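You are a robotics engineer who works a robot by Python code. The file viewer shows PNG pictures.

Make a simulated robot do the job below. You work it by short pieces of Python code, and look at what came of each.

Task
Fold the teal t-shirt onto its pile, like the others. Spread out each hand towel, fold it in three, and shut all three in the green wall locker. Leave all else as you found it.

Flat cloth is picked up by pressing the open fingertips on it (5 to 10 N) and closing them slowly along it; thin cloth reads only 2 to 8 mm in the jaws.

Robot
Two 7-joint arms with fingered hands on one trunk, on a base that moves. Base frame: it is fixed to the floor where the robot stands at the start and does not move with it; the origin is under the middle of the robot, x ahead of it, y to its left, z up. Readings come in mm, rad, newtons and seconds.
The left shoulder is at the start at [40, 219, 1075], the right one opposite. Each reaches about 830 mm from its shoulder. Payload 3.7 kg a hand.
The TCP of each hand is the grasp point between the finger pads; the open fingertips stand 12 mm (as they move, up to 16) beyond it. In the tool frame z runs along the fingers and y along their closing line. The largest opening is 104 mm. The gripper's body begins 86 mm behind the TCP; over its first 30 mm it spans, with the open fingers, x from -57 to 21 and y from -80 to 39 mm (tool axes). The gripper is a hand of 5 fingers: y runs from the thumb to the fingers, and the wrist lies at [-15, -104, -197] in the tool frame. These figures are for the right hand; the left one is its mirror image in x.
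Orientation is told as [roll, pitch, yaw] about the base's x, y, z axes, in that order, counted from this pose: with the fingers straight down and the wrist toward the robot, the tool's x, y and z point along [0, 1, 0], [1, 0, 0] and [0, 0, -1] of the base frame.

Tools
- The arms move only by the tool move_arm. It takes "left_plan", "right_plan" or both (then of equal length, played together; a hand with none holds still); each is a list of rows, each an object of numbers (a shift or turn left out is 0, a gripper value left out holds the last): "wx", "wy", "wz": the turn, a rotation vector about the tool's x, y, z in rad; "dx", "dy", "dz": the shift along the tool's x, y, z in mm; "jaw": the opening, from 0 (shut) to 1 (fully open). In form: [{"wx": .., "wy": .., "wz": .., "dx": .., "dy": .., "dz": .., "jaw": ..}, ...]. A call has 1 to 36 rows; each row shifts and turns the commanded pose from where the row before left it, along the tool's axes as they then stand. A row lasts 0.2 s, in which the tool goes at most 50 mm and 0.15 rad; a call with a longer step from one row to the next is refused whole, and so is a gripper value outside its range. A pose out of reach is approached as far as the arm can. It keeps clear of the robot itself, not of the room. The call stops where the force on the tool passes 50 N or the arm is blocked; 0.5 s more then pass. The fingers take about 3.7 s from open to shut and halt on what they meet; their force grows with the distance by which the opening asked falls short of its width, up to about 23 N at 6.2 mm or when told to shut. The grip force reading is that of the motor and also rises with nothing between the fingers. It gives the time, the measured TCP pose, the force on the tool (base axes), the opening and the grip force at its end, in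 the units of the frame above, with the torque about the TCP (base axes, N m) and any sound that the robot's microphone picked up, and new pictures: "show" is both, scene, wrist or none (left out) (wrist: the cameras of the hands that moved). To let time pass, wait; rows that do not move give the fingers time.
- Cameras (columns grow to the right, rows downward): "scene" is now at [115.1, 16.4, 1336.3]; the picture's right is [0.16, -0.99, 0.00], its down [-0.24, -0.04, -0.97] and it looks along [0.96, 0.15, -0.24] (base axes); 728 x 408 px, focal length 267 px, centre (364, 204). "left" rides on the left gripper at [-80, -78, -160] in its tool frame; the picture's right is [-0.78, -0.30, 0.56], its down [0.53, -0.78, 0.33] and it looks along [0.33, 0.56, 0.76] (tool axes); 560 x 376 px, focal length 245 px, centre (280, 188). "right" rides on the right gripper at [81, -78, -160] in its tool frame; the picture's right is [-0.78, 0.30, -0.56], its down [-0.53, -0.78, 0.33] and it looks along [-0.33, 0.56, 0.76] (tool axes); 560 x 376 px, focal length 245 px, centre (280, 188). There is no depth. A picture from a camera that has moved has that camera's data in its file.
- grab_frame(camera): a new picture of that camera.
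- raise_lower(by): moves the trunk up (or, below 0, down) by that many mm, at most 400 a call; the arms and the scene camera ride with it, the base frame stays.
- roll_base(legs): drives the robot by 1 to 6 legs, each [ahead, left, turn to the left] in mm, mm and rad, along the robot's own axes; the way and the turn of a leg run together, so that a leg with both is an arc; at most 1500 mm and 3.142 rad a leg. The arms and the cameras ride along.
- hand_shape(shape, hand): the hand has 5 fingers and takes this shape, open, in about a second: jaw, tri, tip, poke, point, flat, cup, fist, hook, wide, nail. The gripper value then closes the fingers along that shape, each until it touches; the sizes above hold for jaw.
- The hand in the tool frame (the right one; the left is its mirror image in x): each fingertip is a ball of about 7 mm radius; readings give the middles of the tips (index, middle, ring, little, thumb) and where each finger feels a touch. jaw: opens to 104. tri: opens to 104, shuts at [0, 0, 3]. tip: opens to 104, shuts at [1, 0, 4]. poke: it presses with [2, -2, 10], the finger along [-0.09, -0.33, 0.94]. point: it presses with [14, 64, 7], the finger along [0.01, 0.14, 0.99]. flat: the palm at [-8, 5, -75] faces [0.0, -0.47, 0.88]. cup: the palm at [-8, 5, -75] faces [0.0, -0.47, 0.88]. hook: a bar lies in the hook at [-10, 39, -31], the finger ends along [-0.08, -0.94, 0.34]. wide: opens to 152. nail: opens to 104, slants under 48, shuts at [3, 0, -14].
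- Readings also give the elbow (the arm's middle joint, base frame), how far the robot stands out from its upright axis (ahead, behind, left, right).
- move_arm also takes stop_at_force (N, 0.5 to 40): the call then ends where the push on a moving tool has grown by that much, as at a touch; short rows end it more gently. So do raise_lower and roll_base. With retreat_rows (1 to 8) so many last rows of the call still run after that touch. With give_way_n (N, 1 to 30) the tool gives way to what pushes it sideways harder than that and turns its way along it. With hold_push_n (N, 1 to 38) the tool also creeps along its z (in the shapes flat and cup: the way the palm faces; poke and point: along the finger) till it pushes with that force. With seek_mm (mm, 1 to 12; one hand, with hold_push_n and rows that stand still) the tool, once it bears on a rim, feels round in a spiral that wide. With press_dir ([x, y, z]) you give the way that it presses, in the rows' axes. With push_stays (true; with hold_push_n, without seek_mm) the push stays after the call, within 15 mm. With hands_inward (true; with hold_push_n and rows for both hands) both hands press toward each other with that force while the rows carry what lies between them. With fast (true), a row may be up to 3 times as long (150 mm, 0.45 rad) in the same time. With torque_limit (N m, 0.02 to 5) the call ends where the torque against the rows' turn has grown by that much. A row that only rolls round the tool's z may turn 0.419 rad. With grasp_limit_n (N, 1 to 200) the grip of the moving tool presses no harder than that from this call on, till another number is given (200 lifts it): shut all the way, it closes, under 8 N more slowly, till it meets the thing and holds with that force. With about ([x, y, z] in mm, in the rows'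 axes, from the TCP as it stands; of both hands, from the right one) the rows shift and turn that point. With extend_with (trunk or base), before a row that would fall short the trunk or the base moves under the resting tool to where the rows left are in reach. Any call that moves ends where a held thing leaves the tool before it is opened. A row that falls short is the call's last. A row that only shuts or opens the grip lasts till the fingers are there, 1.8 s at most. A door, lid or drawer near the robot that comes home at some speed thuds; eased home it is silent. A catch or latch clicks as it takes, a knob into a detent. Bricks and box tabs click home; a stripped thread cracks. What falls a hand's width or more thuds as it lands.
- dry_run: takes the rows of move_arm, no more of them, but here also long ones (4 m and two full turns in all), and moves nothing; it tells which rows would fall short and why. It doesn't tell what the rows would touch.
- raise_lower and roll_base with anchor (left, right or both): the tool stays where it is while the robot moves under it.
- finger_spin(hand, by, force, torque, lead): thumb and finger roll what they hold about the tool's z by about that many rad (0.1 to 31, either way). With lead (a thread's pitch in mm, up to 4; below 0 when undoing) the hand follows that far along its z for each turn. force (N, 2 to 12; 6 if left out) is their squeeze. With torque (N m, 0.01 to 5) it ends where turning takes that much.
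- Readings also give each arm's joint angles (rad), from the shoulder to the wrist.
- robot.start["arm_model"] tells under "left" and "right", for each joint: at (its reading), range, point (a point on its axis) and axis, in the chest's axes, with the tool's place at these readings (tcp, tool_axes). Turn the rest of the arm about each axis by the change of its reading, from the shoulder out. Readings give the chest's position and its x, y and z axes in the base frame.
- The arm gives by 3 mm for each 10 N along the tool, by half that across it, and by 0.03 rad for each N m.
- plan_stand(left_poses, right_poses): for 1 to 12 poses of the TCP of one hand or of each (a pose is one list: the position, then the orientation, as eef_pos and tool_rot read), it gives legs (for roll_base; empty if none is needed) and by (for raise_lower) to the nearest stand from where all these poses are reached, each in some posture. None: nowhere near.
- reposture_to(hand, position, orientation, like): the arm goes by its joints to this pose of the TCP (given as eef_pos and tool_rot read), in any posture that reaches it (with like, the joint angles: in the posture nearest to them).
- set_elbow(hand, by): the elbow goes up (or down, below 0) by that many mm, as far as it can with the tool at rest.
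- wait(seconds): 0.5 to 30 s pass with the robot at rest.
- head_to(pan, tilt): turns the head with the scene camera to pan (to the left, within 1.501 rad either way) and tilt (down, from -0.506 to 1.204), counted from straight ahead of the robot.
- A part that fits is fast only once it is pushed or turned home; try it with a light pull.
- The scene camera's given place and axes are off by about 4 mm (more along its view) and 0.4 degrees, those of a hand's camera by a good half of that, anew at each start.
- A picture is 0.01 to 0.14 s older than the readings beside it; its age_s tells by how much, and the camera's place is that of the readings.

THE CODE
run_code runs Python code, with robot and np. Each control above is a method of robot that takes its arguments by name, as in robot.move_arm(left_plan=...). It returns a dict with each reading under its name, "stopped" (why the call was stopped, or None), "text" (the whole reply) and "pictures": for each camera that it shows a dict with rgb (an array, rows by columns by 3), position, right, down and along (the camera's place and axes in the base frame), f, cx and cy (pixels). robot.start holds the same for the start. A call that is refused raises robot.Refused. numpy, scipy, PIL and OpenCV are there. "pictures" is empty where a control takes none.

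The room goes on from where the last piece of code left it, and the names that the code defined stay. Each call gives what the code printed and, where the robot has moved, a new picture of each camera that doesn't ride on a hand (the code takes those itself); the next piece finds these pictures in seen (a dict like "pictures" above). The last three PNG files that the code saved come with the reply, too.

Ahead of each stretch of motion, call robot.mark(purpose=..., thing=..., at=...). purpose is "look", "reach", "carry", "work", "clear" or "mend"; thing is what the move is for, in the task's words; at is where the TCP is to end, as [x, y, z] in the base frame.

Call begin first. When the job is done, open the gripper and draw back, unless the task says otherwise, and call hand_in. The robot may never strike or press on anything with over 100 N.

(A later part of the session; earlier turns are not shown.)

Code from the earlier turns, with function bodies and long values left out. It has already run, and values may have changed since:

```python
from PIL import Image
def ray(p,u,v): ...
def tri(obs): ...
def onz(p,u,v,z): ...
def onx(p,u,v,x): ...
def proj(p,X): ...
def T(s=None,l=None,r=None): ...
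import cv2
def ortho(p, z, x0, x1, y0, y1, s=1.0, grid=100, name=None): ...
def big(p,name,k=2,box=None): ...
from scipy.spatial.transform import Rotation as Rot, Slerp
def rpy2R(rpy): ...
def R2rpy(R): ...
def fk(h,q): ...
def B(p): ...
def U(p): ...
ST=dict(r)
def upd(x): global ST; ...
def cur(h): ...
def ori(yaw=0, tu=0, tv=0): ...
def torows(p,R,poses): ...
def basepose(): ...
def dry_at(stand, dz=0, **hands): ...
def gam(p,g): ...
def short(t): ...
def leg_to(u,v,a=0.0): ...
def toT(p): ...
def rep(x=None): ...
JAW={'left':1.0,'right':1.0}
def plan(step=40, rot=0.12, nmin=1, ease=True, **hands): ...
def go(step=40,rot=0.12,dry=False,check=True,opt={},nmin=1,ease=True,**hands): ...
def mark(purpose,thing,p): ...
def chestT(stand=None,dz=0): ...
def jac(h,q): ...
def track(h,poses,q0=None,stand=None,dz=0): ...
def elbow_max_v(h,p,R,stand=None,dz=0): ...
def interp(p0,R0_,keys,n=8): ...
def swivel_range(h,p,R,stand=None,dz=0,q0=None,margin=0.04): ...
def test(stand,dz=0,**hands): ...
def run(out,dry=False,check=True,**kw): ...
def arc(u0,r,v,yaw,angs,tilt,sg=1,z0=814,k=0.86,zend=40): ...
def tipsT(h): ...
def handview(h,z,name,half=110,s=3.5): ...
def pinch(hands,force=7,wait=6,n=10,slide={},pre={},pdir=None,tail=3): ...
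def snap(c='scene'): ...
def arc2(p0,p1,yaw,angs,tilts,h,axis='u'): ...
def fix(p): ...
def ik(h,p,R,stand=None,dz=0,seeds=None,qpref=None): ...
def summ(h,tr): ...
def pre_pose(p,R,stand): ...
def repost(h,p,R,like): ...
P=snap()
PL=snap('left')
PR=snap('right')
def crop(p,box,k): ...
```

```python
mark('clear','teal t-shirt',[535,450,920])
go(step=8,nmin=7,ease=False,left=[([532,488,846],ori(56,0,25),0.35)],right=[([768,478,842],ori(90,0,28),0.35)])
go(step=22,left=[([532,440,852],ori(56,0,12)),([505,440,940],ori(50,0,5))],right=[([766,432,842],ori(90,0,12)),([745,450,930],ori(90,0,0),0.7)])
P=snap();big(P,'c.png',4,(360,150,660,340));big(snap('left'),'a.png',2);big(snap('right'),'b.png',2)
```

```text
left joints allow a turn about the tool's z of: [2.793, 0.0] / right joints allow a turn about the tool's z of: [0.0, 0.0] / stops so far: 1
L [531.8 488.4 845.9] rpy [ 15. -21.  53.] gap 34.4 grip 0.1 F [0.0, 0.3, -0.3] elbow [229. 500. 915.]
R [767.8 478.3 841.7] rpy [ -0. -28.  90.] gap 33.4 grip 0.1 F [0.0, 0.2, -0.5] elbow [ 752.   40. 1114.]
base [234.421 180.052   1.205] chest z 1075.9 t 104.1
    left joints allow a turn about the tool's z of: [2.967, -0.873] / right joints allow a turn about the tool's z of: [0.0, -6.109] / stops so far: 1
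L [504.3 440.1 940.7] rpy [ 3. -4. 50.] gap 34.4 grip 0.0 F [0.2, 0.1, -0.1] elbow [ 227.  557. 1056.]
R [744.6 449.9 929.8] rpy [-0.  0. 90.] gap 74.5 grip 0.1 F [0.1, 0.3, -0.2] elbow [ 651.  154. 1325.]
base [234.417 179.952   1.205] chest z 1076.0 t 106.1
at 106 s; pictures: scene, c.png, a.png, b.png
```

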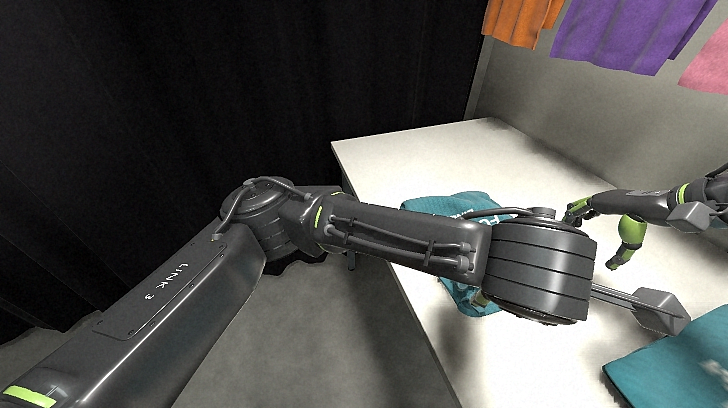

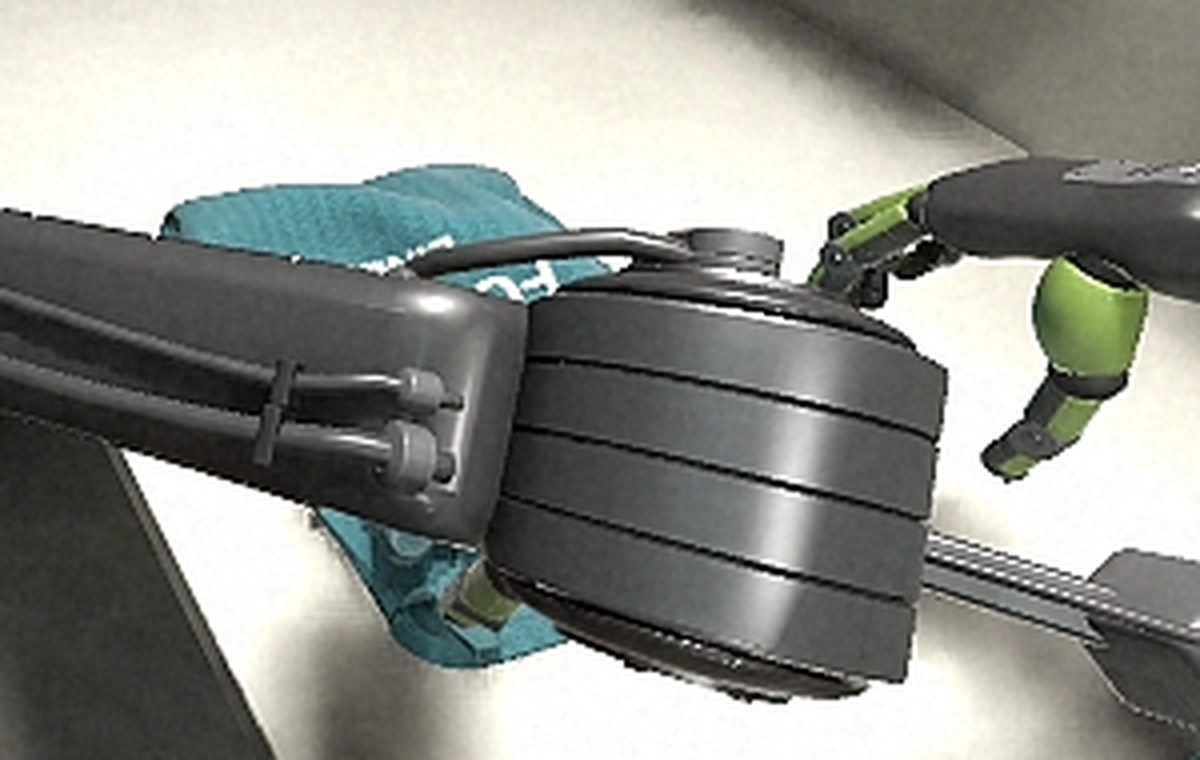

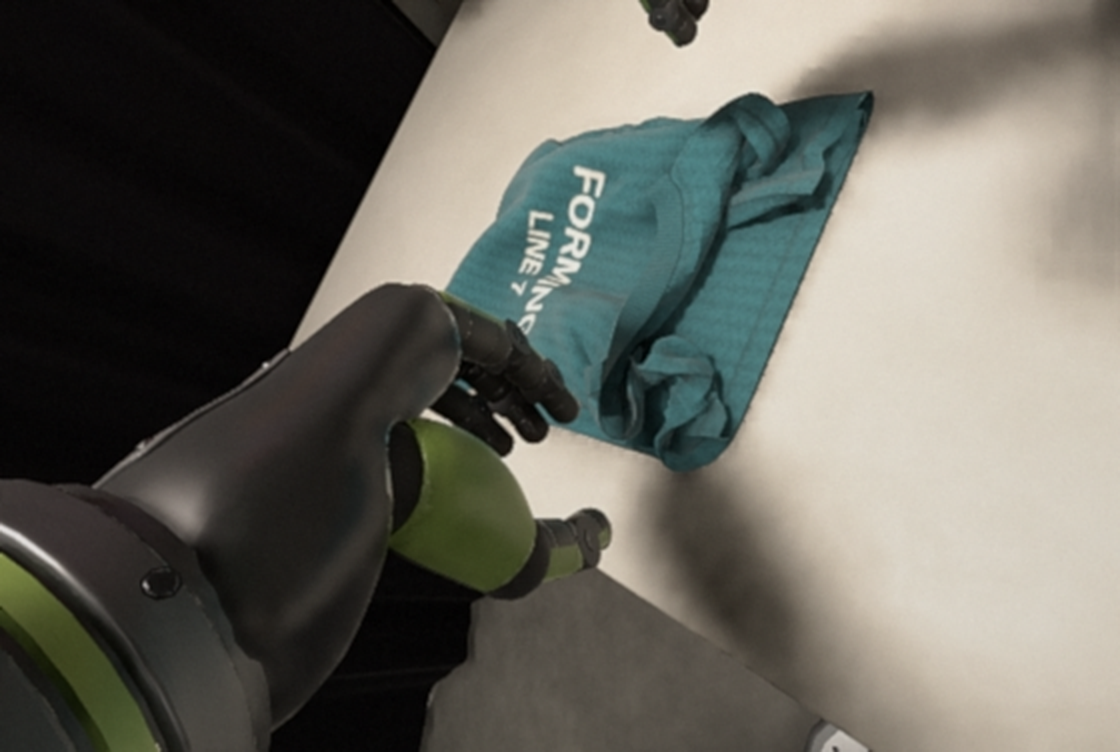

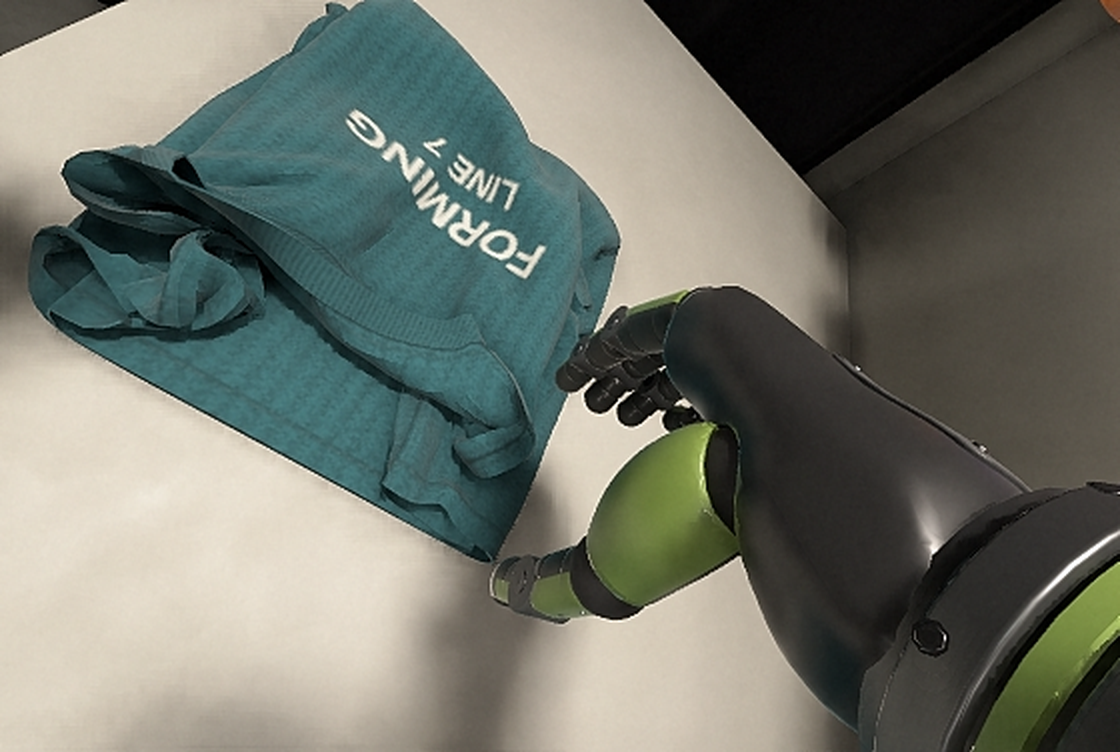

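```python
def chain(h,stand,keys,q=None,dz=0,label=''):
    if q is None:
        q,e,err=ik(h,keys[0][0],keys[0][1],stand,dz)
    tr=track(h,interp(np.array(keys[0][0],float),keys[0][1],keys[1:],6),q0=q,stand=stand,dz=dz)
    summ(h,tr);return tr[-1][0]
def moved(k,s0,s1):
    A=Rot.from_euler('z',s1[2]-s0[2]).as_matrix()
    return (A@(np.array(k[0],float)-[s0[0],s0[1],0])+[s1[0],s1[1],0],A@k[1])
SC=(265,170,0)
for SB,yr in (((200,700,-0.7),-60),((200,740,-0.85),-70),((180,640,-0.6),-50)):
    print(SB,yr)
    for h,u,yw,v1 in (('left',765,-90,280),('right',540,yr,55)):
        ks=[([u,480,930],ori(yw)),([u,480,815],ori(yw)),([u,600,1050],ori(yw,0,-15)),([u,600,1160],ori(yw,0,-25))]
        q=chain(h,SB,ks)
        m=moved(ks[-1],SB,SC);print('   after drive',m[0].round())
        chain(h,SC,[m,([675,v1,1150],ori(yw+90,25)),([820,v1,985],ori(yw+90,20)),([955,v1,855],ori(yw+90,10))],q)
```

```text
(200, 700, -0.7) -60
   left err 0.002 margins [1.6  1.08 1.75 0.83 1.09 0.5  2.63] q_end [ 1.37  0.97 -0.43  1.54  1.77 -1.51 -0.28] elbow end [ 680.  920. 1058.] max v 946.0 min z 948.0
   after drive [ 762.  457. 1160.]
   left err 0.001 margins [0.99 0.8  1.08 0.26 1.21 0.12 1.59] q_end [ 1.43  0.4  -1.49  1.22  0.78 -1.03  1.01] elbow end [ 602.  494. 1038.] max v 656.0 min z 1038.0
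   right err 0.016 margins [0.37 0.   0.84 0.62 1.16 0.   0.78] q_end [ 2.59 -0.4  -1.55  1.31  1.68 -2.01  1.76] elbow end [ 294.  521. 1320.] max v 521.0 min z 1051.0
   after drive [ 589.  313. 1160.]
   right err 0.001 margins [0.4  0.2  0.79 0.29 1.24 0.1  1.26] q_end [ 1.59  0.46 -1.77  1.13  1.4  -0.64  0.26] elbow end [ 598. -172. 1079.] max v 36.0 min z 1079.0
(200, 740, -0.85) -70
   left err 0.002 margins [1.65 1.21 1.78 0.77 1.09 0.54 2.71] q_end [ 1.32  1.12 -0.39  1.61  1.77 -1.47 -0.21] elbow end [ 699.  933. 1059.] max v 965.0 min z 953.0
   after drive [ 743.  502. 1160.]
   left err 0.001 margins [1.   0.8  1.09 0.25 1.21 0.11 1.6 ] q_end [ 1.43  0.4  -1.48  1.22  0.77 -1.04  1.  ] elbow end [ 602.  494. 1036.] max v 675.0 min z 1036.0
   right err 0.12 margins [0.41 0.01 0.87 0.79 1.26 0.01 0.82] q_end [ 2.56 -0.39 -1.52  1.33  1.61 -2.    1.83] elbow end [ 270.  541. 1316.] max v 541.0 min z 1044.0
   after drive [ 595.  333. 1160.]
   right err 0.001 margins [0.43 0.15 0.77 0.26 1.29 0.07 1.19] q_end [ 1.61  0.45 -1.8   1.18  1.19 -0.69  0.62] elbow end [ 599. -169. 1084.] max v 50.0 min z 1084.0
(180, 640, -0.6) -50
   left err 0.002 margins [1.56 1.08 1.75 0.94 1.04 0.43 2.49] q_end [ 1.41  0.93 -0.45  1.39  1.82 -1.58 -0.43] elbow end [ 640.  894. 1064.] max v 918.0 min z 950.0
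   after drive [ 770.  467. 1160.]
   left err 0.002 margins [0.98 0.8  1.07 0.26 1.14 0.12 1.59] q_end [ 1.44  0.4  -1.5   1.22  0.78 -1.03  1.01] elbow end [ 603.  494. 1039.] max v 656.0 min z 1039.0
   right err 0.131 margins [0.4  0.   0.85 0.62 1.22 0.01 0.83] q_end [ 2.56 -0.4  -1.51  1.29  1.65 -2.    1.67] elbow end [ 297.  467. 1315.] max v 467.0 min z 1048.0
   after drive [ 585.  340. 1160.]
   right err 0.001 margins [0.43 0.14 0.91 0.32 1.27 0.09 1.38] q_end [ 1.52  0.45 -1.62  1.05  1.55 -0.7  -0.14] elbow end [ 598. -170. 1061.] max v 54.0 min z 1061.0
at 106 s; pictures: none, as the robot has not moved
```

```python
for SB,yr,tl,vl in (((190,720,-0.8),-60,-10,520),((190,760,-0.9),-65,-15,530),((190,760,-0.9),-65,-30,500),((160,720,-0.75),-60,-25,500)):
    print(SB,yr,tl,vl)
    for h,u,yw,v1 in (('left',765,-90,280),('right',540,yr,55)):
        ks=[([u,480,930],ori(yw)),([u,480,815],ori(yw)),([u,vl,1050],ori(yw,0,tl*.6)),([u,vl,1160],ori(yw,0,tl))]
        q=chain(h,SB,ks)
        m=moved(ks[-1],SB,SC);print('   after drive',m[0].round())
```

```text
(190, 720, -0.8) -60 -10 520
   left err 0.002 margins [1.34 1.15 1.78 0.98 1.34 0.3  2.65] q_end [ 1.63  0.75 -0.64  1.27  1.52 -1.71 -0.24] elbow end [ 691.  817. 1106.] max v 860.0 min z 953.0
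   after drive [ 809.  443. 1160.]
   right err 0.002 margins [0.7  0.22 0.92 0.73 1.42 0.   1.03] q_end [ 2.27 -0.19 -1.37  1.36  1.44 -2.01  1.64] elbow end [ 279.  426. 1278.] max v 426.0 min z 1026.0
   after drive [ 652.  282. 1160.]
(190, 760, -0.9) -65 -15 530
   left err 0.002 margins [1.42 1.23 1.8  0.95 1.34 0.37 2.7 ] q_end [ 1.55  0.86 -0.58  1.37  1.52 -1.63 -0.19] elbow end [ 704.  843. 1090.] max v 878.0 min z 956.0
   after drive [ 803.  477. 1160.]
   right err 0.002 margins [0.7  0.14 0.99 0.84 1.52 0.   1.11] q_end [ 2.26 -0.26 -1.38  1.3   1.34 -2.01  1.6 ] elbow end [ 265.  476. 1272.] max v 476.0 min z 1010.0
   after drive [ 663.  301. 1160.]
(190, 760, -0.9) -65 -30 500
   left err 0.001 margins [1.61 1.23 1.8  0.94 1.3  0.64 2.7 ] q_end [ 1.36  0.91 -0.47  1.49  1.56 -1.33 -0.2 ] elbow end [ 704.  860. 1053.] max v 878.0 min z 956.0
   after drive [ 826.  459. 1160.]
   right err 0.002 margins [0.67 0.14 0.99 0.84 1.65 0.   1.13] q_end [ 2.3  -0.26 -1.51  1.4   1.21 -2.01  1.57] elbow end [ 262.  481. 1278.] max v 481.0 min z 1010.0
   after drive [ 686.  283. 1160.]
(160, 720, -0.75) -60 -25 500
   left err 0.001 margins [1.46 1.07 1.77 1.15 1.3  0.55 2.51] q_end [ 1.5   0.72 -0.55  1.23  1.56 -1.46 -0.37] elbow end [ 656.  832. 1078.] max v 851.0 min z 957.0
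   after drive [ 858.  421. 1160.]
   right err 0.002 margins [0.66 0.16 0.96 0.82 1.56 0.   1.09] q_end [ 2.31 -0.24 -1.53  1.32  1.3  -2.01  1.56] elbow end [ 269.  450. 1281.] max v 450.0 min z 1019.0
   after drive [ 693.  268. 1160.]
at 106 s; pictures: none, as the robot has not moved
```

```python
SB=(190,760,-0.9)
pl,Rl=pre_pose([720,520,950],ori(-90),SB);print(pl.round(),np.degrees(R2rpy(Rl)).round(),ST['right_joint angles'])
mark('mend','teal t-shirt',[645,540,900])
go(step=42,rot=0.13,left=[([380,620,960],ori(40),0.65),(pl,Rl)],right=[([720,490,930],ori(90),0.8),([645,535,905],ori(90),0.8)])
P=snap();PR=snap('right');Image.fromarray(crop(P,(390,180,600,330),6)).save('a.png');big(PR,'b.png',2)
```

```text
[171. 758. 950.] [ 0.  0. 31.] [-0.264, 2.564, -0.36, 1.967, 0.36, 0.33, 1.82]
13 rows; DRY: right hand would fall short: row 12 (row 12: joint 2, 7 at its end (1 is at the shoulder); short by 16.0 mm and 0.017 rad; another posture of the arm reaches the last pose; with extend_with the robot looks for a place from which t
Traceback (most recent call last):
  File "code49", line 5, in <module>
    go(step=42,rot=0.13,left=[([380,620,960],ori(40),0.65),(pl,Rl)],right=[([720,490,930],ori(90),0.8),([645,535,905],ori(90),0.8)])
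    ~~^^^^^^^^^^^^^^^^^^^^^^^^^^^^^^^^^^^^^^^^^^^^^^^^^^^^^^^^^^^^^^^^^^^^^^^^^^^^^^^^^^^^^^^^^^^^^^^^^^^^^^^^^^^^^^^^^^^^^^^^^^^^^^
  File "code10", line 53, in go
    return run(plan(step,rot,nmin,ease,**hands),dry,check,**opt)
  File "code14", line 10, in run
    return _run(out,dry,check,**kw)
  File "code10", line 44, in run
    if not dry: raise RuntimeError('not in reach')
                ^^^^^^^^^^^^^^^^^^^^^^^^^^^^^^^^^^
RuntimeError: not in reach
at 106 s; pictures: scene
```

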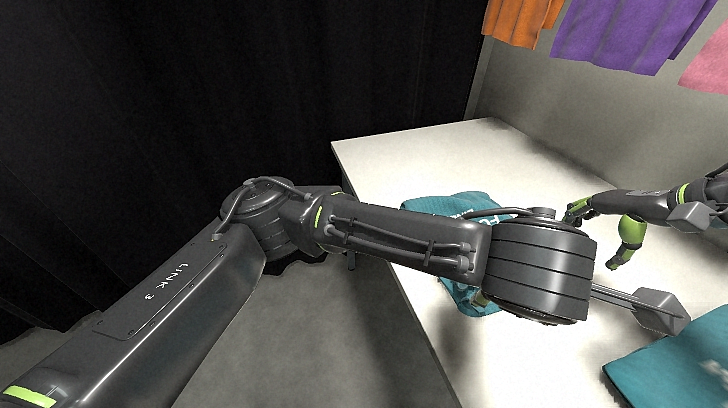

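```python
go(step=45,rot=0.13,left=[([380,620,960],ori(40),0.65),(pl,Rl)])
pr,Rr=np.array([645,540,935.]),ori(90)
qr,e,err=ik('right',pr,Rr,qpref=[0.7,0.7,-0.6,1.9,0.8,-1.0,0.0]);print(qr.round(2),e.round(),err)
chain('right',None,[(pr,Rr),([645,540,840],Rr),([645,400,845],Rr)],qr)
q0=np.array(ST['right_joint angles']);c,A=chestT()
for t in np.linspace(0,1,7):
    P_,Q_,pts=fk('right',q0+(qr-q0)*t);print((A@P_+c).round(),(A@pts[3]+c).round(),(A@pts[5]+c).round())
```

```text
left joints allow a turn about the tool's z of: [2.269, -3.316] / stops so far: 1
L [173.2 759.5 948.6] rpy [-0. -0. 30.] gap 68.6 grip 0.1 F [0.0, 0.3, -0.1] elbow [-150.  549. 1062.]
R [743.9 450.3 930.3] rpy [-0.  0. 90.] gap 74.7 grip 0.1 F [-0.3, 0.2, -0.3] elbow [ 651.  153. 1322.]
base [234.417 179.952   1.205] chest z 1073.8 t 109.5
[ 0.89  0.89 -0.45  1.99  1.11 -1.62  0.33] [739. 213. 958.] 4.5493740759320405e-07
   right err 0.002 margins [0.73 1.04 2.09 0.12 1.69 0.43 2.5 ] q_end [-0.42  1.3   0.42  2.39  1.17 -1.13  0.36] elbow end [735.  15. 997.] max v 205.0 min z 924.0
[742. 451. 932.] [ 651.  154. 1322.] [ 758.  346. 1129.]
[809. 473. 964.] [ 693.   81. 1274.] [ 777.  315. 1119.]
[857. 473. 970.] [ 725.   37. 1202.] [ 783.  306. 1099.]
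[864. 476. 949.] [ 748.   31. 1119.] [ 775.  320. 1081.]
[824. 497. 921.] [ 760.   63. 1042.] [ 752.  354. 1077.]
[743. 525. 913.] [758. 128. 985.] [ 714.  397. 1094.]
[645. 540. 935.] [739. 213. 958.] [ 660.  436. 1132.]
at 110 s; pictures: scene
```

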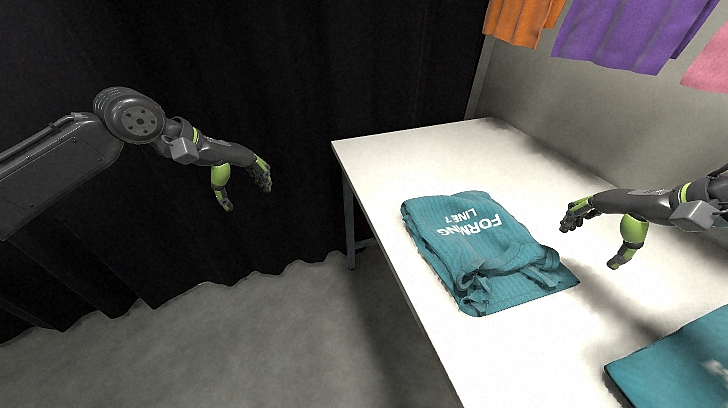

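```python
P=snap();PR0=snap('right')
repost('right',pr,Rr,qr);print(ST['right_joint angles'])
PR=snap('right');Image.fromarray(crop(P,(400,200,590,325),7)).save('a.png');Image.fromarray(crop(PR0,(0,40,300,290),4)).save('b.png');Image.fromarray(crop(PR,(100,100,400,376),4)).save('c.png')
```

```text
stops so far: 1
L [173.  759.7 948.5] rpy [-0. -0. 31.] gap 68.6 grip 0.1 F [0.2, 0.1, 0.1] elbow [-151.  549. 1064.]
R [644.2 539.8 934.9] rpy [ 0.  0. 90.] gap 74.7 grip 0.0 F [-0.1, 0.4, -0.2] elbow [742. 208. 966.]
base [234.417 179.952   1.205] chest z 1076.7 t 113.7
[0.902, 0.913, -0.485, 1.997, 1.129, -1.588, 0.347]
at 114 s; pictures: scene, a.png, b.png, c.png
```

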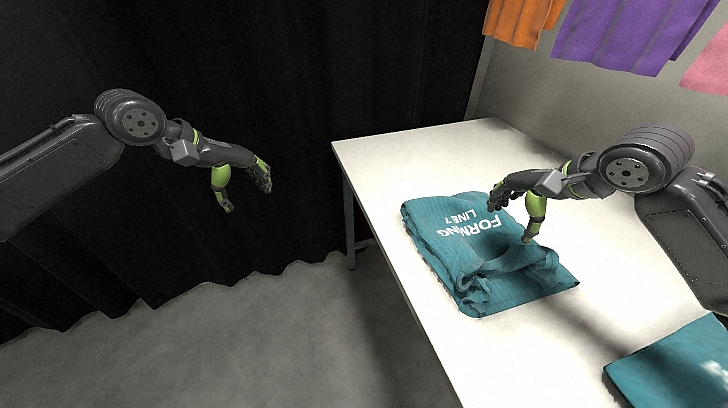

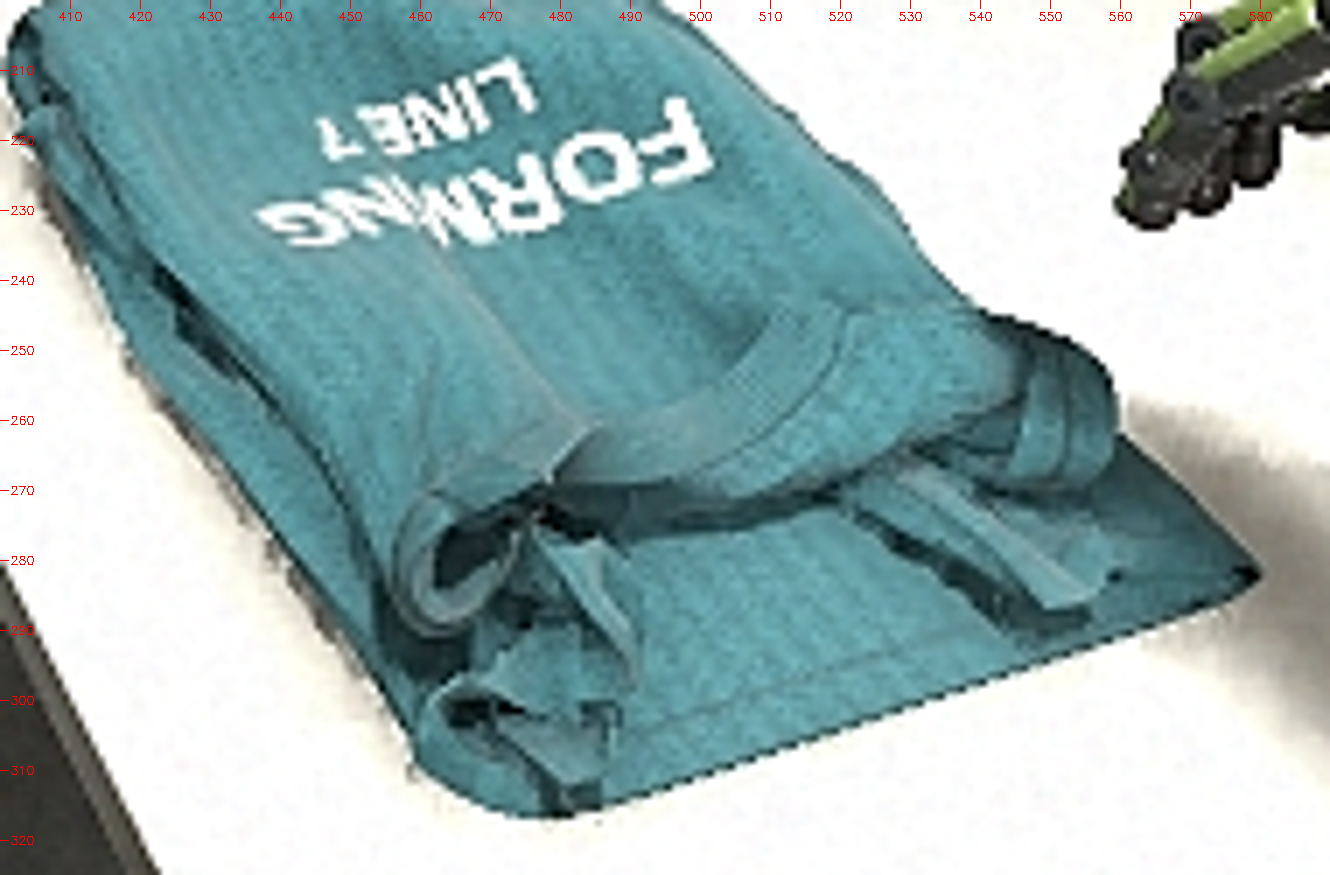

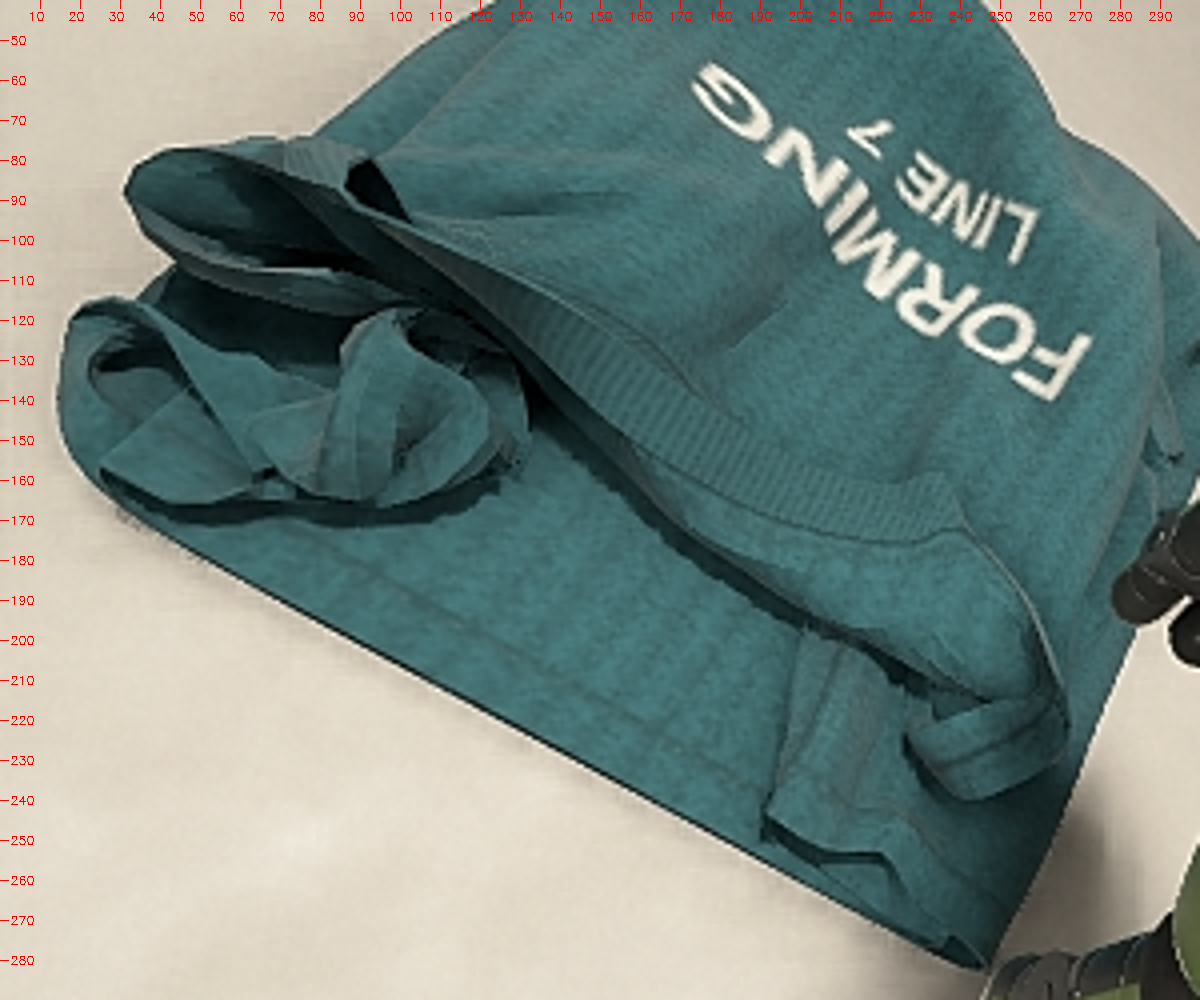

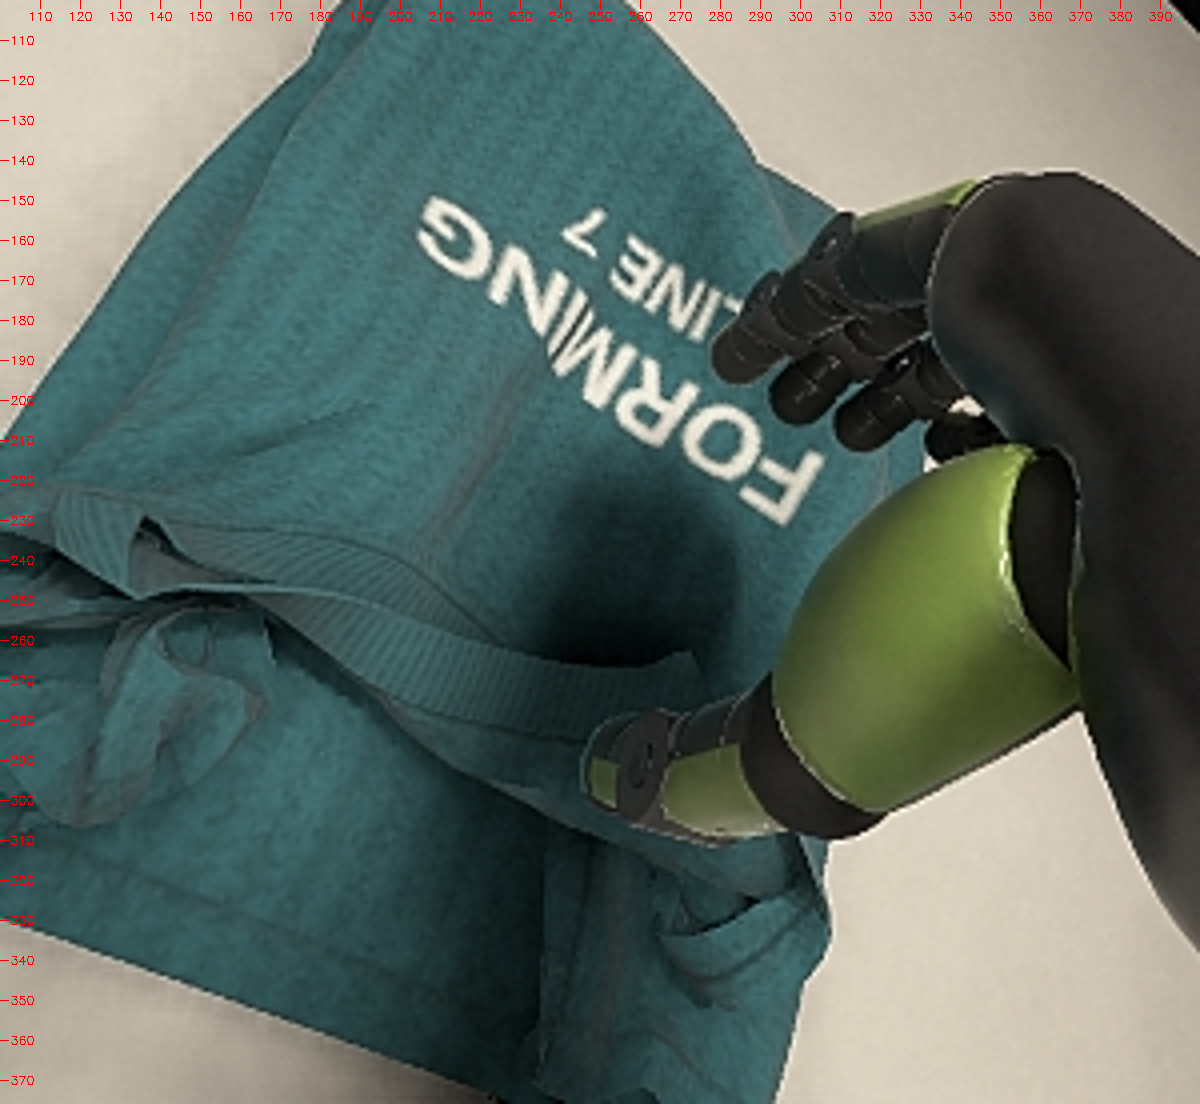

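```python
import matplotlib; matplotlib.use('Agg')
```

```text
Traceback (most recent call last):
  File "code52", line 2, in <module>
    import matplotlib; matplotlib.use('Agg')
    ^^^^^^^^^^^^^^^^^
ModuleNotFoundError: No module named 'matplotlib'
at 114 s; pictures: none, as the robot has not moved
```

```python
def sweep(Ps,x0,x1,y0,y1,zs,s=1.0,win=7,name=None,k=3):
    best=None;sc=[]
    for z in zs:
        F=[]
        for p in Ps:
            g=ortho(p,z,x0,x1,y0,y1,s,grid=0).astype(np.float32).mean(2);g=np.log(g+8)
            g=cv2.GaussianBlur(g,(0,0),0.9);g=g-cv2.GaussianBlur(g,(0,0),6);F.append(g)
        t=0;n=0
        for i in range(len(F)):
            for j in range(i):
                bl=lambda a:cv2.GaussianBlur(a,(0,0),win)
                t=t+bl(F[i]*F[j])/np.sqrt(bl(F[i]**2)*bl(F[j]**2)+1e-9);n+=1
        sc.append(t/n)
    sc=np.array(sc);Z=np.array(zs)[sc.argmax(0)];C=sc.max(0)
    if name:
        col=cv2.applyColorMap(((Z-zs[0])/(zs[-1]-zs[0])*255).astype(np.uint8),cv2.COLORMAP_TURBO)[...,::-1]
        col=(col*(C[...,None]>0.3)).astype(np.uint8);col=cv2.resize(col,None,fx=k,fy=k,interpolation=cv2.INTER_NEAREST)
        for x in range(int(x0//20+1)*20,int(x1),20):
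            for y in range(int(y0//20+1)*20,int(y1),20):
                i,j=int((x1-x)*s),int((y1-y)*s)
                if C[i,j]>0.3: cv2.putText(col,str(int(Z[i,j]-800)),(j*k-8,i*k+4),0,0.42,(0,0,0),1,cv2.LINE_AA)
        for x in range(int(x0//20+1)*20,int(x1),40): cv2.putText(col,str(x),(0,int((x1-x)*s*k)+4),0,0.42,(255,255,255),1)
        for y in range(int(y0//20+1)*20,int(y1),40): cv2.putText(col,str(y),(int((y1-y)*s*k)-12,12),0,0.42,(255,255,255),1)
        Image.fromarray(col).save(name)
    return Z,C
Z,C=sweep([PR0,PR],490,820,410,790,np.arange(795,880,1.5),name='a.png')
print('neck far',tri([(P,513,240.5),(PR0,236,157.5),(PR,272,263)]))
print('neck near',tri([(P,485,261),(PR0,86,87),(PR,133,249)]))
print('F head',tri([(P,502,223.5),(PR0,263,140),(PR,297,231)]))
print('G',tri([(P,436.5,230),(PR0,177,56),(PR,209,149)]))
```

```text
neck far (array([698.5, 549.1, 847.8]), [1.5, 1.4, 2.8])
neck near (array([567.1, 493. , 895.4]), [3.8, 4.2, 4.0])
F head (array([721. , 606.4, 839.9]), [0.3, 0.6, 0.8])
G (array([570.3, 646.1, 826.7]), [0.6, 0.4, 0.8])
at 114 s; pictures: a.png
```

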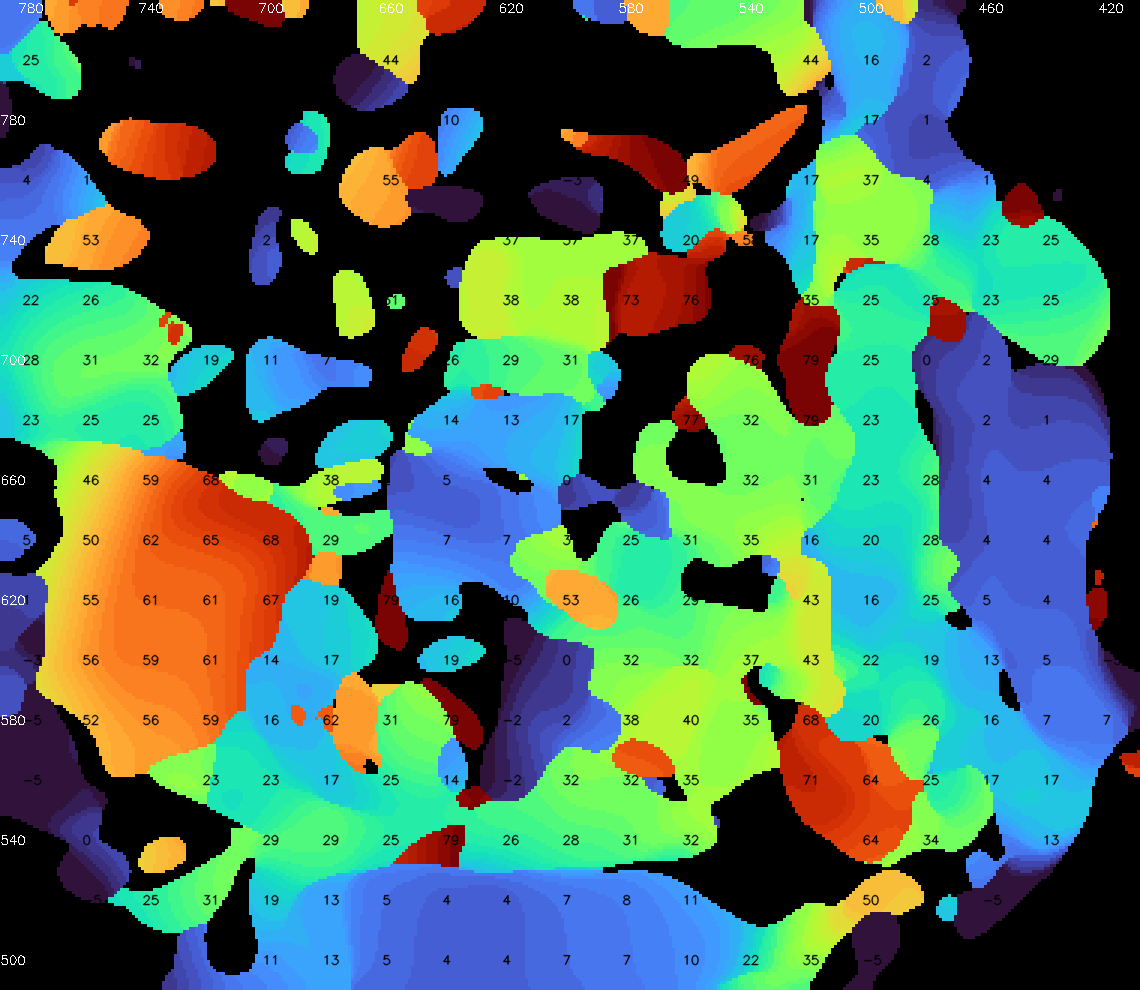

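```python
JAW['right']=0.72
go(step=22,right=[([655,532,875],ori(90),1.0),([655,530,838],None),([657,490,838],None),([662,440,843],None),([664,385,842],None),([660,372,900],None)])
P=snap();PR=snap('right');Image.fromarray(crop(P,(400,180,600,335),6)).save('a.png');big(PR,'b.png',2)
```

```text
right joints allow a turn about the tool's z of: [0.0, 0.0] / stops so far: 1
L [173.3 759.2 948.8] rpy [-0. -0. 31.] gap 68.6 grip 0.0 F [0.2, 0.2, 0.3] elbow [-150.  549. 1064.]
R [660.4 372.1 900.4] rpy [-0. -0. 90.] gap 99.0 grip 0.0 F [-0.3, -0.1, -0.2] elbow [ 692.   12. 1243.]
base [234.417 179.952   1.205] chest z 1076.6 t 117.5
at 118 s; pictures: scene, a.png, b.png
```

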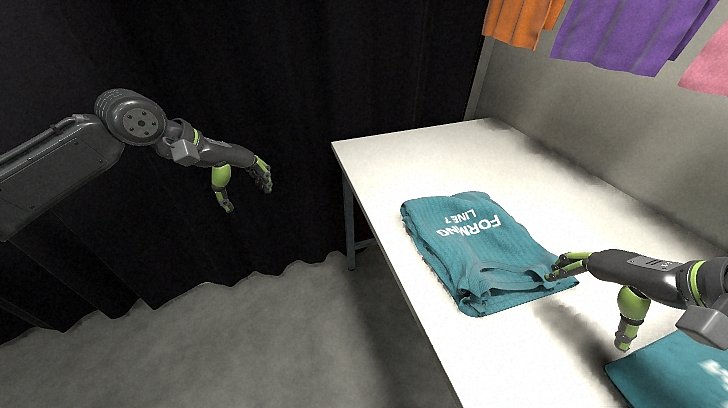

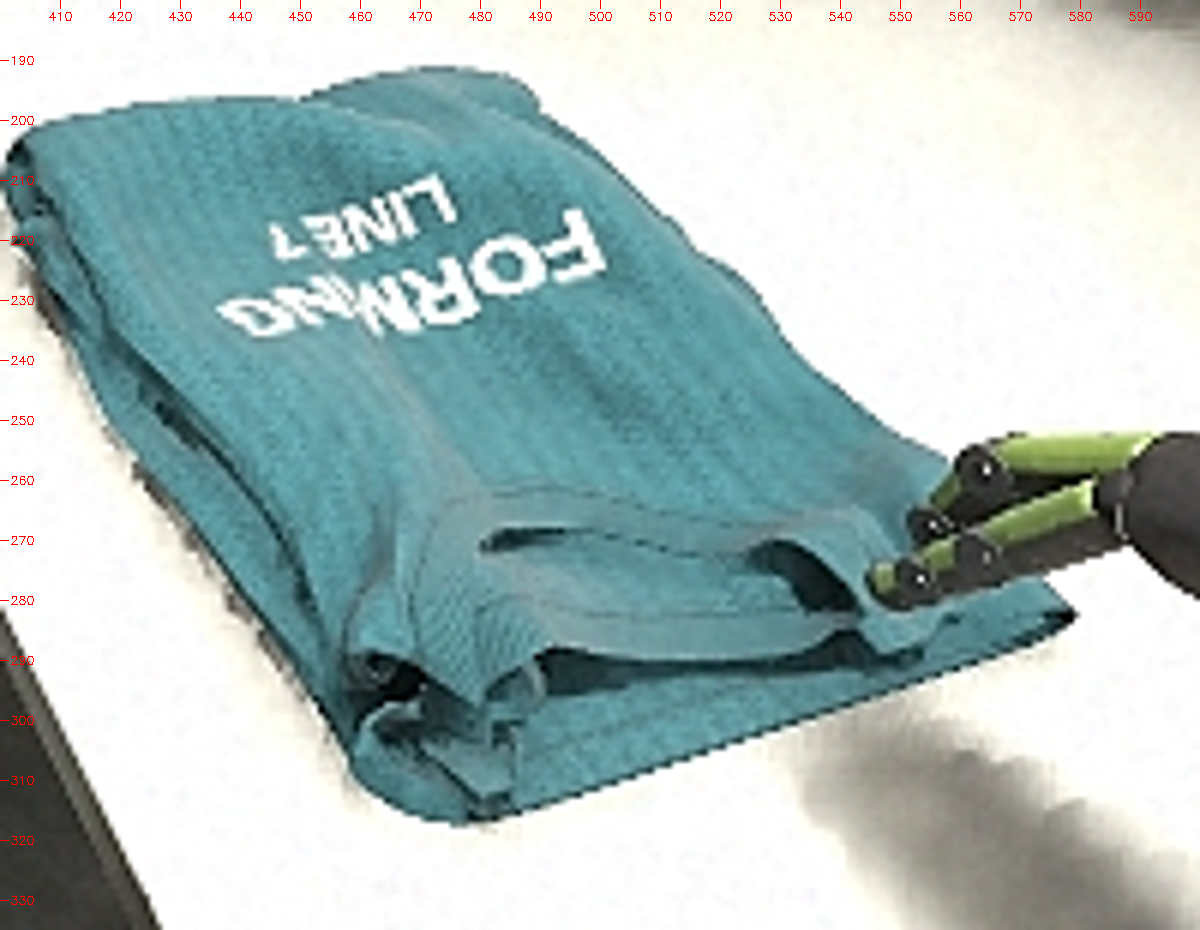

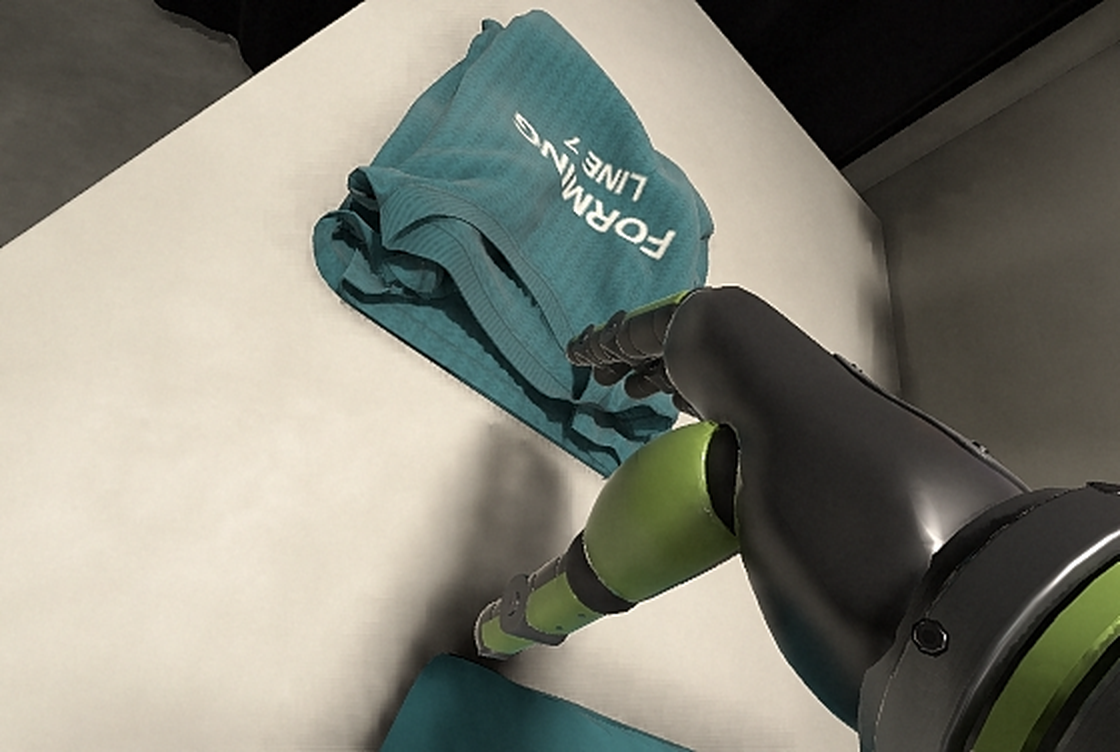

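```python
print(ST['right_joint angles'])
pr,Rr=pre_pose([525,455,950],ori(-65),SB);print(pr.round(),np.degrees(R2rpy(Rr)).round())
qr,e,err=ik('right',pr,Rr);print(qr.round(2),e.round(),err)
o=plan(45,0.13,right=[(pr,Rr,0.65)]);summ('right',track('right',o['right']))
q0=np.array(ST['right_joint angles']);c,A=chestT()
for t in np.linspace(0,1,7):
    P_,Q_,pts=fk('right',q0+(qr-q0)*t);print((A@P_+c).round(),(A@pts[3]+c).round(),(A@pts[5]+c).round())
```

```text
[0.288, 2.162, -0.546, 2.41, 1.606, -0.401, 0.333]
[326. 624. 950.] [ 0.  0. 56.]
[ 1.58  0.01 -1.35  1.7   0.95 -1.96  1.73] [ 552.  441. 1084.] 2.7802781433586358e-06
   right err 0.643 margins [0.   0.   0.88 0.   1.44 0.35 1.13] q_end [-1.15  2.57  1.68  2.15  1.12 -1.6   1.81] elbow end [ 690.  320. 1186.] max v 320.0 min z 1185.0
[659. 373. 901.] [ 693.   13. 1243.] [ 674.  268. 1098.]
[658. 404. 874.] [ 738.   13. 1138.] [ 696.  294. 1064.]
[624. 457. 848.] [ 761.   70. 1045.] [ 686.  353. 1036.]
[561. 520. 842.] [757. 169. 990.] [ 637.  433. 1034.]
[483. 575. 859.] [720. 283. 984.] [ 546.  506. 1062.]
[402. 611. 897.] [ 651.  381. 1021.] [ 421.  543. 1109.]
[326. 624. 950.] [ 552.  441. 1084.] [ 280.  529. 1147.]
at 118 s; pictures: none, as the robot has not moved
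```

```python
def jpath(h,q0,q1,n=9):
    c,A=chestT();o=[]
    for t in np.linspace(0,1,n):
        P_,Q_,pts=fk(h,np.array(q0)+(np.array(q1)-np.array(q0))*t);o.append((A@P_+c,A@pts[3]+c,A@pts[5]+c))
    return np.array(o)
for z1,z2 in ((900,1050),(980,1000),(1000,1020)):
    o=plan(45,0.13,right=[([670,390,z1],ori(90))]);tr=track('right',o['right']);qa=tr[-1][0]
    p2=np.r_[pr[:2],z2];qr,e,err=ik('right',p2,Rr)
    J=jpath('right',qa,qr);print(z1,z2,round(tr[-1][2],3),qr.round(2),'min z',J[:,0,2].min().round(),J[J[:,0,2].argmin(),0].round(),'max u',J[:,:,0].max(0).round())
```

```text
900 1050 0.0 [ 1.85  0.   -1.31  1.57  1.19 -1.96  1.66] min z 885.0 [662. 453. 885.] max u [677. 764. 715.]
980 1000 0.0 [ 1.72  0.01 -1.33  1.65  1.08 -1.96  1.71] min z 919.0 [573. 522. 919.] max u [674. 765. 727.]
1000 1020 0.0 [ 1.77  0.01 -1.32  1.62  1.13 -1.96  1.69] min z 941.0 [579. 522. 941.] max u [677. 765. 734.]
at 118 s; pictures: none, as the robot has not moved
```

```python
p2=np.r_[pr[:2],1075];qr,e,err=ik('right',p2,Rr);J=jpath('right',ST['right_joint angles'],qr);print(J[:,0].round())
mark('reach','teal t-shirt',[540,470,830])
repost('right',p2,Rr,qr)
rep(robot.roll_base(legs=[leg_to(*SB)]))
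P=snap();big(P,'c.png',2);ortho(P,815,430,1050,-50,850,1.5,grid=50,name='a.png')
```

```text
[[ 659.  373.  901.]
 [ 669.  404.  898.]
 [ 658.  449.  894.]
 [ 626.  502.  899.]
 [ 576.  554.  918.]
 [ 515.  597.  949.]
 [ 448.  624.  989.]
 [ 384.  632. 1032.]
 [ 326.  624. 1075.]]
Traceback (most recent call last):
  File "code57", line 4, in <module>
    repost('right',p2,Rr,qr)
    ~~~~~~^^^^^^^^^^^^^^^^^^
  File "code33", line 3, in repost
    x=robot.reposture_to(hand=h,position=[float(a) for a in B(p)],orientation=[float(a) for a in R2rpy(RT@R)],like=[float(a) for a in like])
Refused: it found no way there; nothing moved
at 118 s; pictures: scene
```

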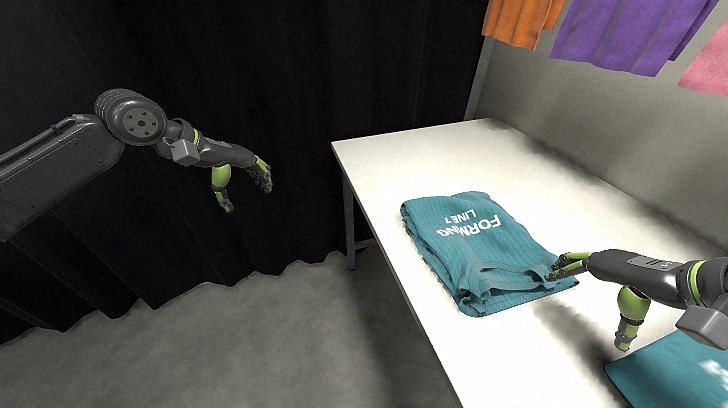

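```python
p2=np.array([440,630,1060.]);R2=ori(72);qr,e,err=ik('right',p2,R2);J=jpath('right',ST['right_joint angles'],qr);print(qr.round(2),J[:,0].round())
assert J[:,0,2].min()>885
repost('right',p2,R2,qr)
rep(robot.roll_base(legs=[leg_to(*SB)]))
P=snap();big(P,'c.png',2);ortho(P,815,430,1050,-50,850,1.5,grid=50,name='a.png')
```

```text
[ 1.58  0.28 -0.97  1.72  0.99 -1.96  1.09] [[ 659.  373.  901.]
 [ 672.  398.  898.]
 [ 673.  432.  895.]
 [ 661.  474.  897.]
 [ 636.  520.  909.]
 [ 599.  564.  932.]
 [ 553.  601.  967.]
 [ 499.  624. 1011.]
 [ 440.  630. 1060.]]
    stops so far: 1
L [172.6 760.  948.5] rpy [-0. -0. 31.] gap 68.6 grip 0.0 F [0.2, 0.2, 0.1] elbow [-150.  549. 1064.]
R [ 439.2  630.3 1059.8] rpy [-0.  0. 72.] gap 99.0 grip 0.0 F [0.0, -0.1, 0.0] elbow [ 638.  395. 1108.]
base [234.417 179.952   1.205] chest z 1075.7 t 121.8
    stops so far: 1 / cut short: leg 1
L [722.8 500.8 948.2] rpy [ -0.  -0. -92.] gap 68.6 grip 0.1 F [0.1, -0.2, 0.3] elbow [ 719.  886. 1064.]
R [ 469.7  346.7 1059.7] rpy [ -0.   0. -51.] gap 99.0 grip 0.0 F [0.3, 0.3, 0.0] elbow [ 163.  306. 1108.]
base [204.637 762.252  -0.942] chest z 1075.6 t 127.1
at 127 s; pictures: scene, c.png, a.png
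```

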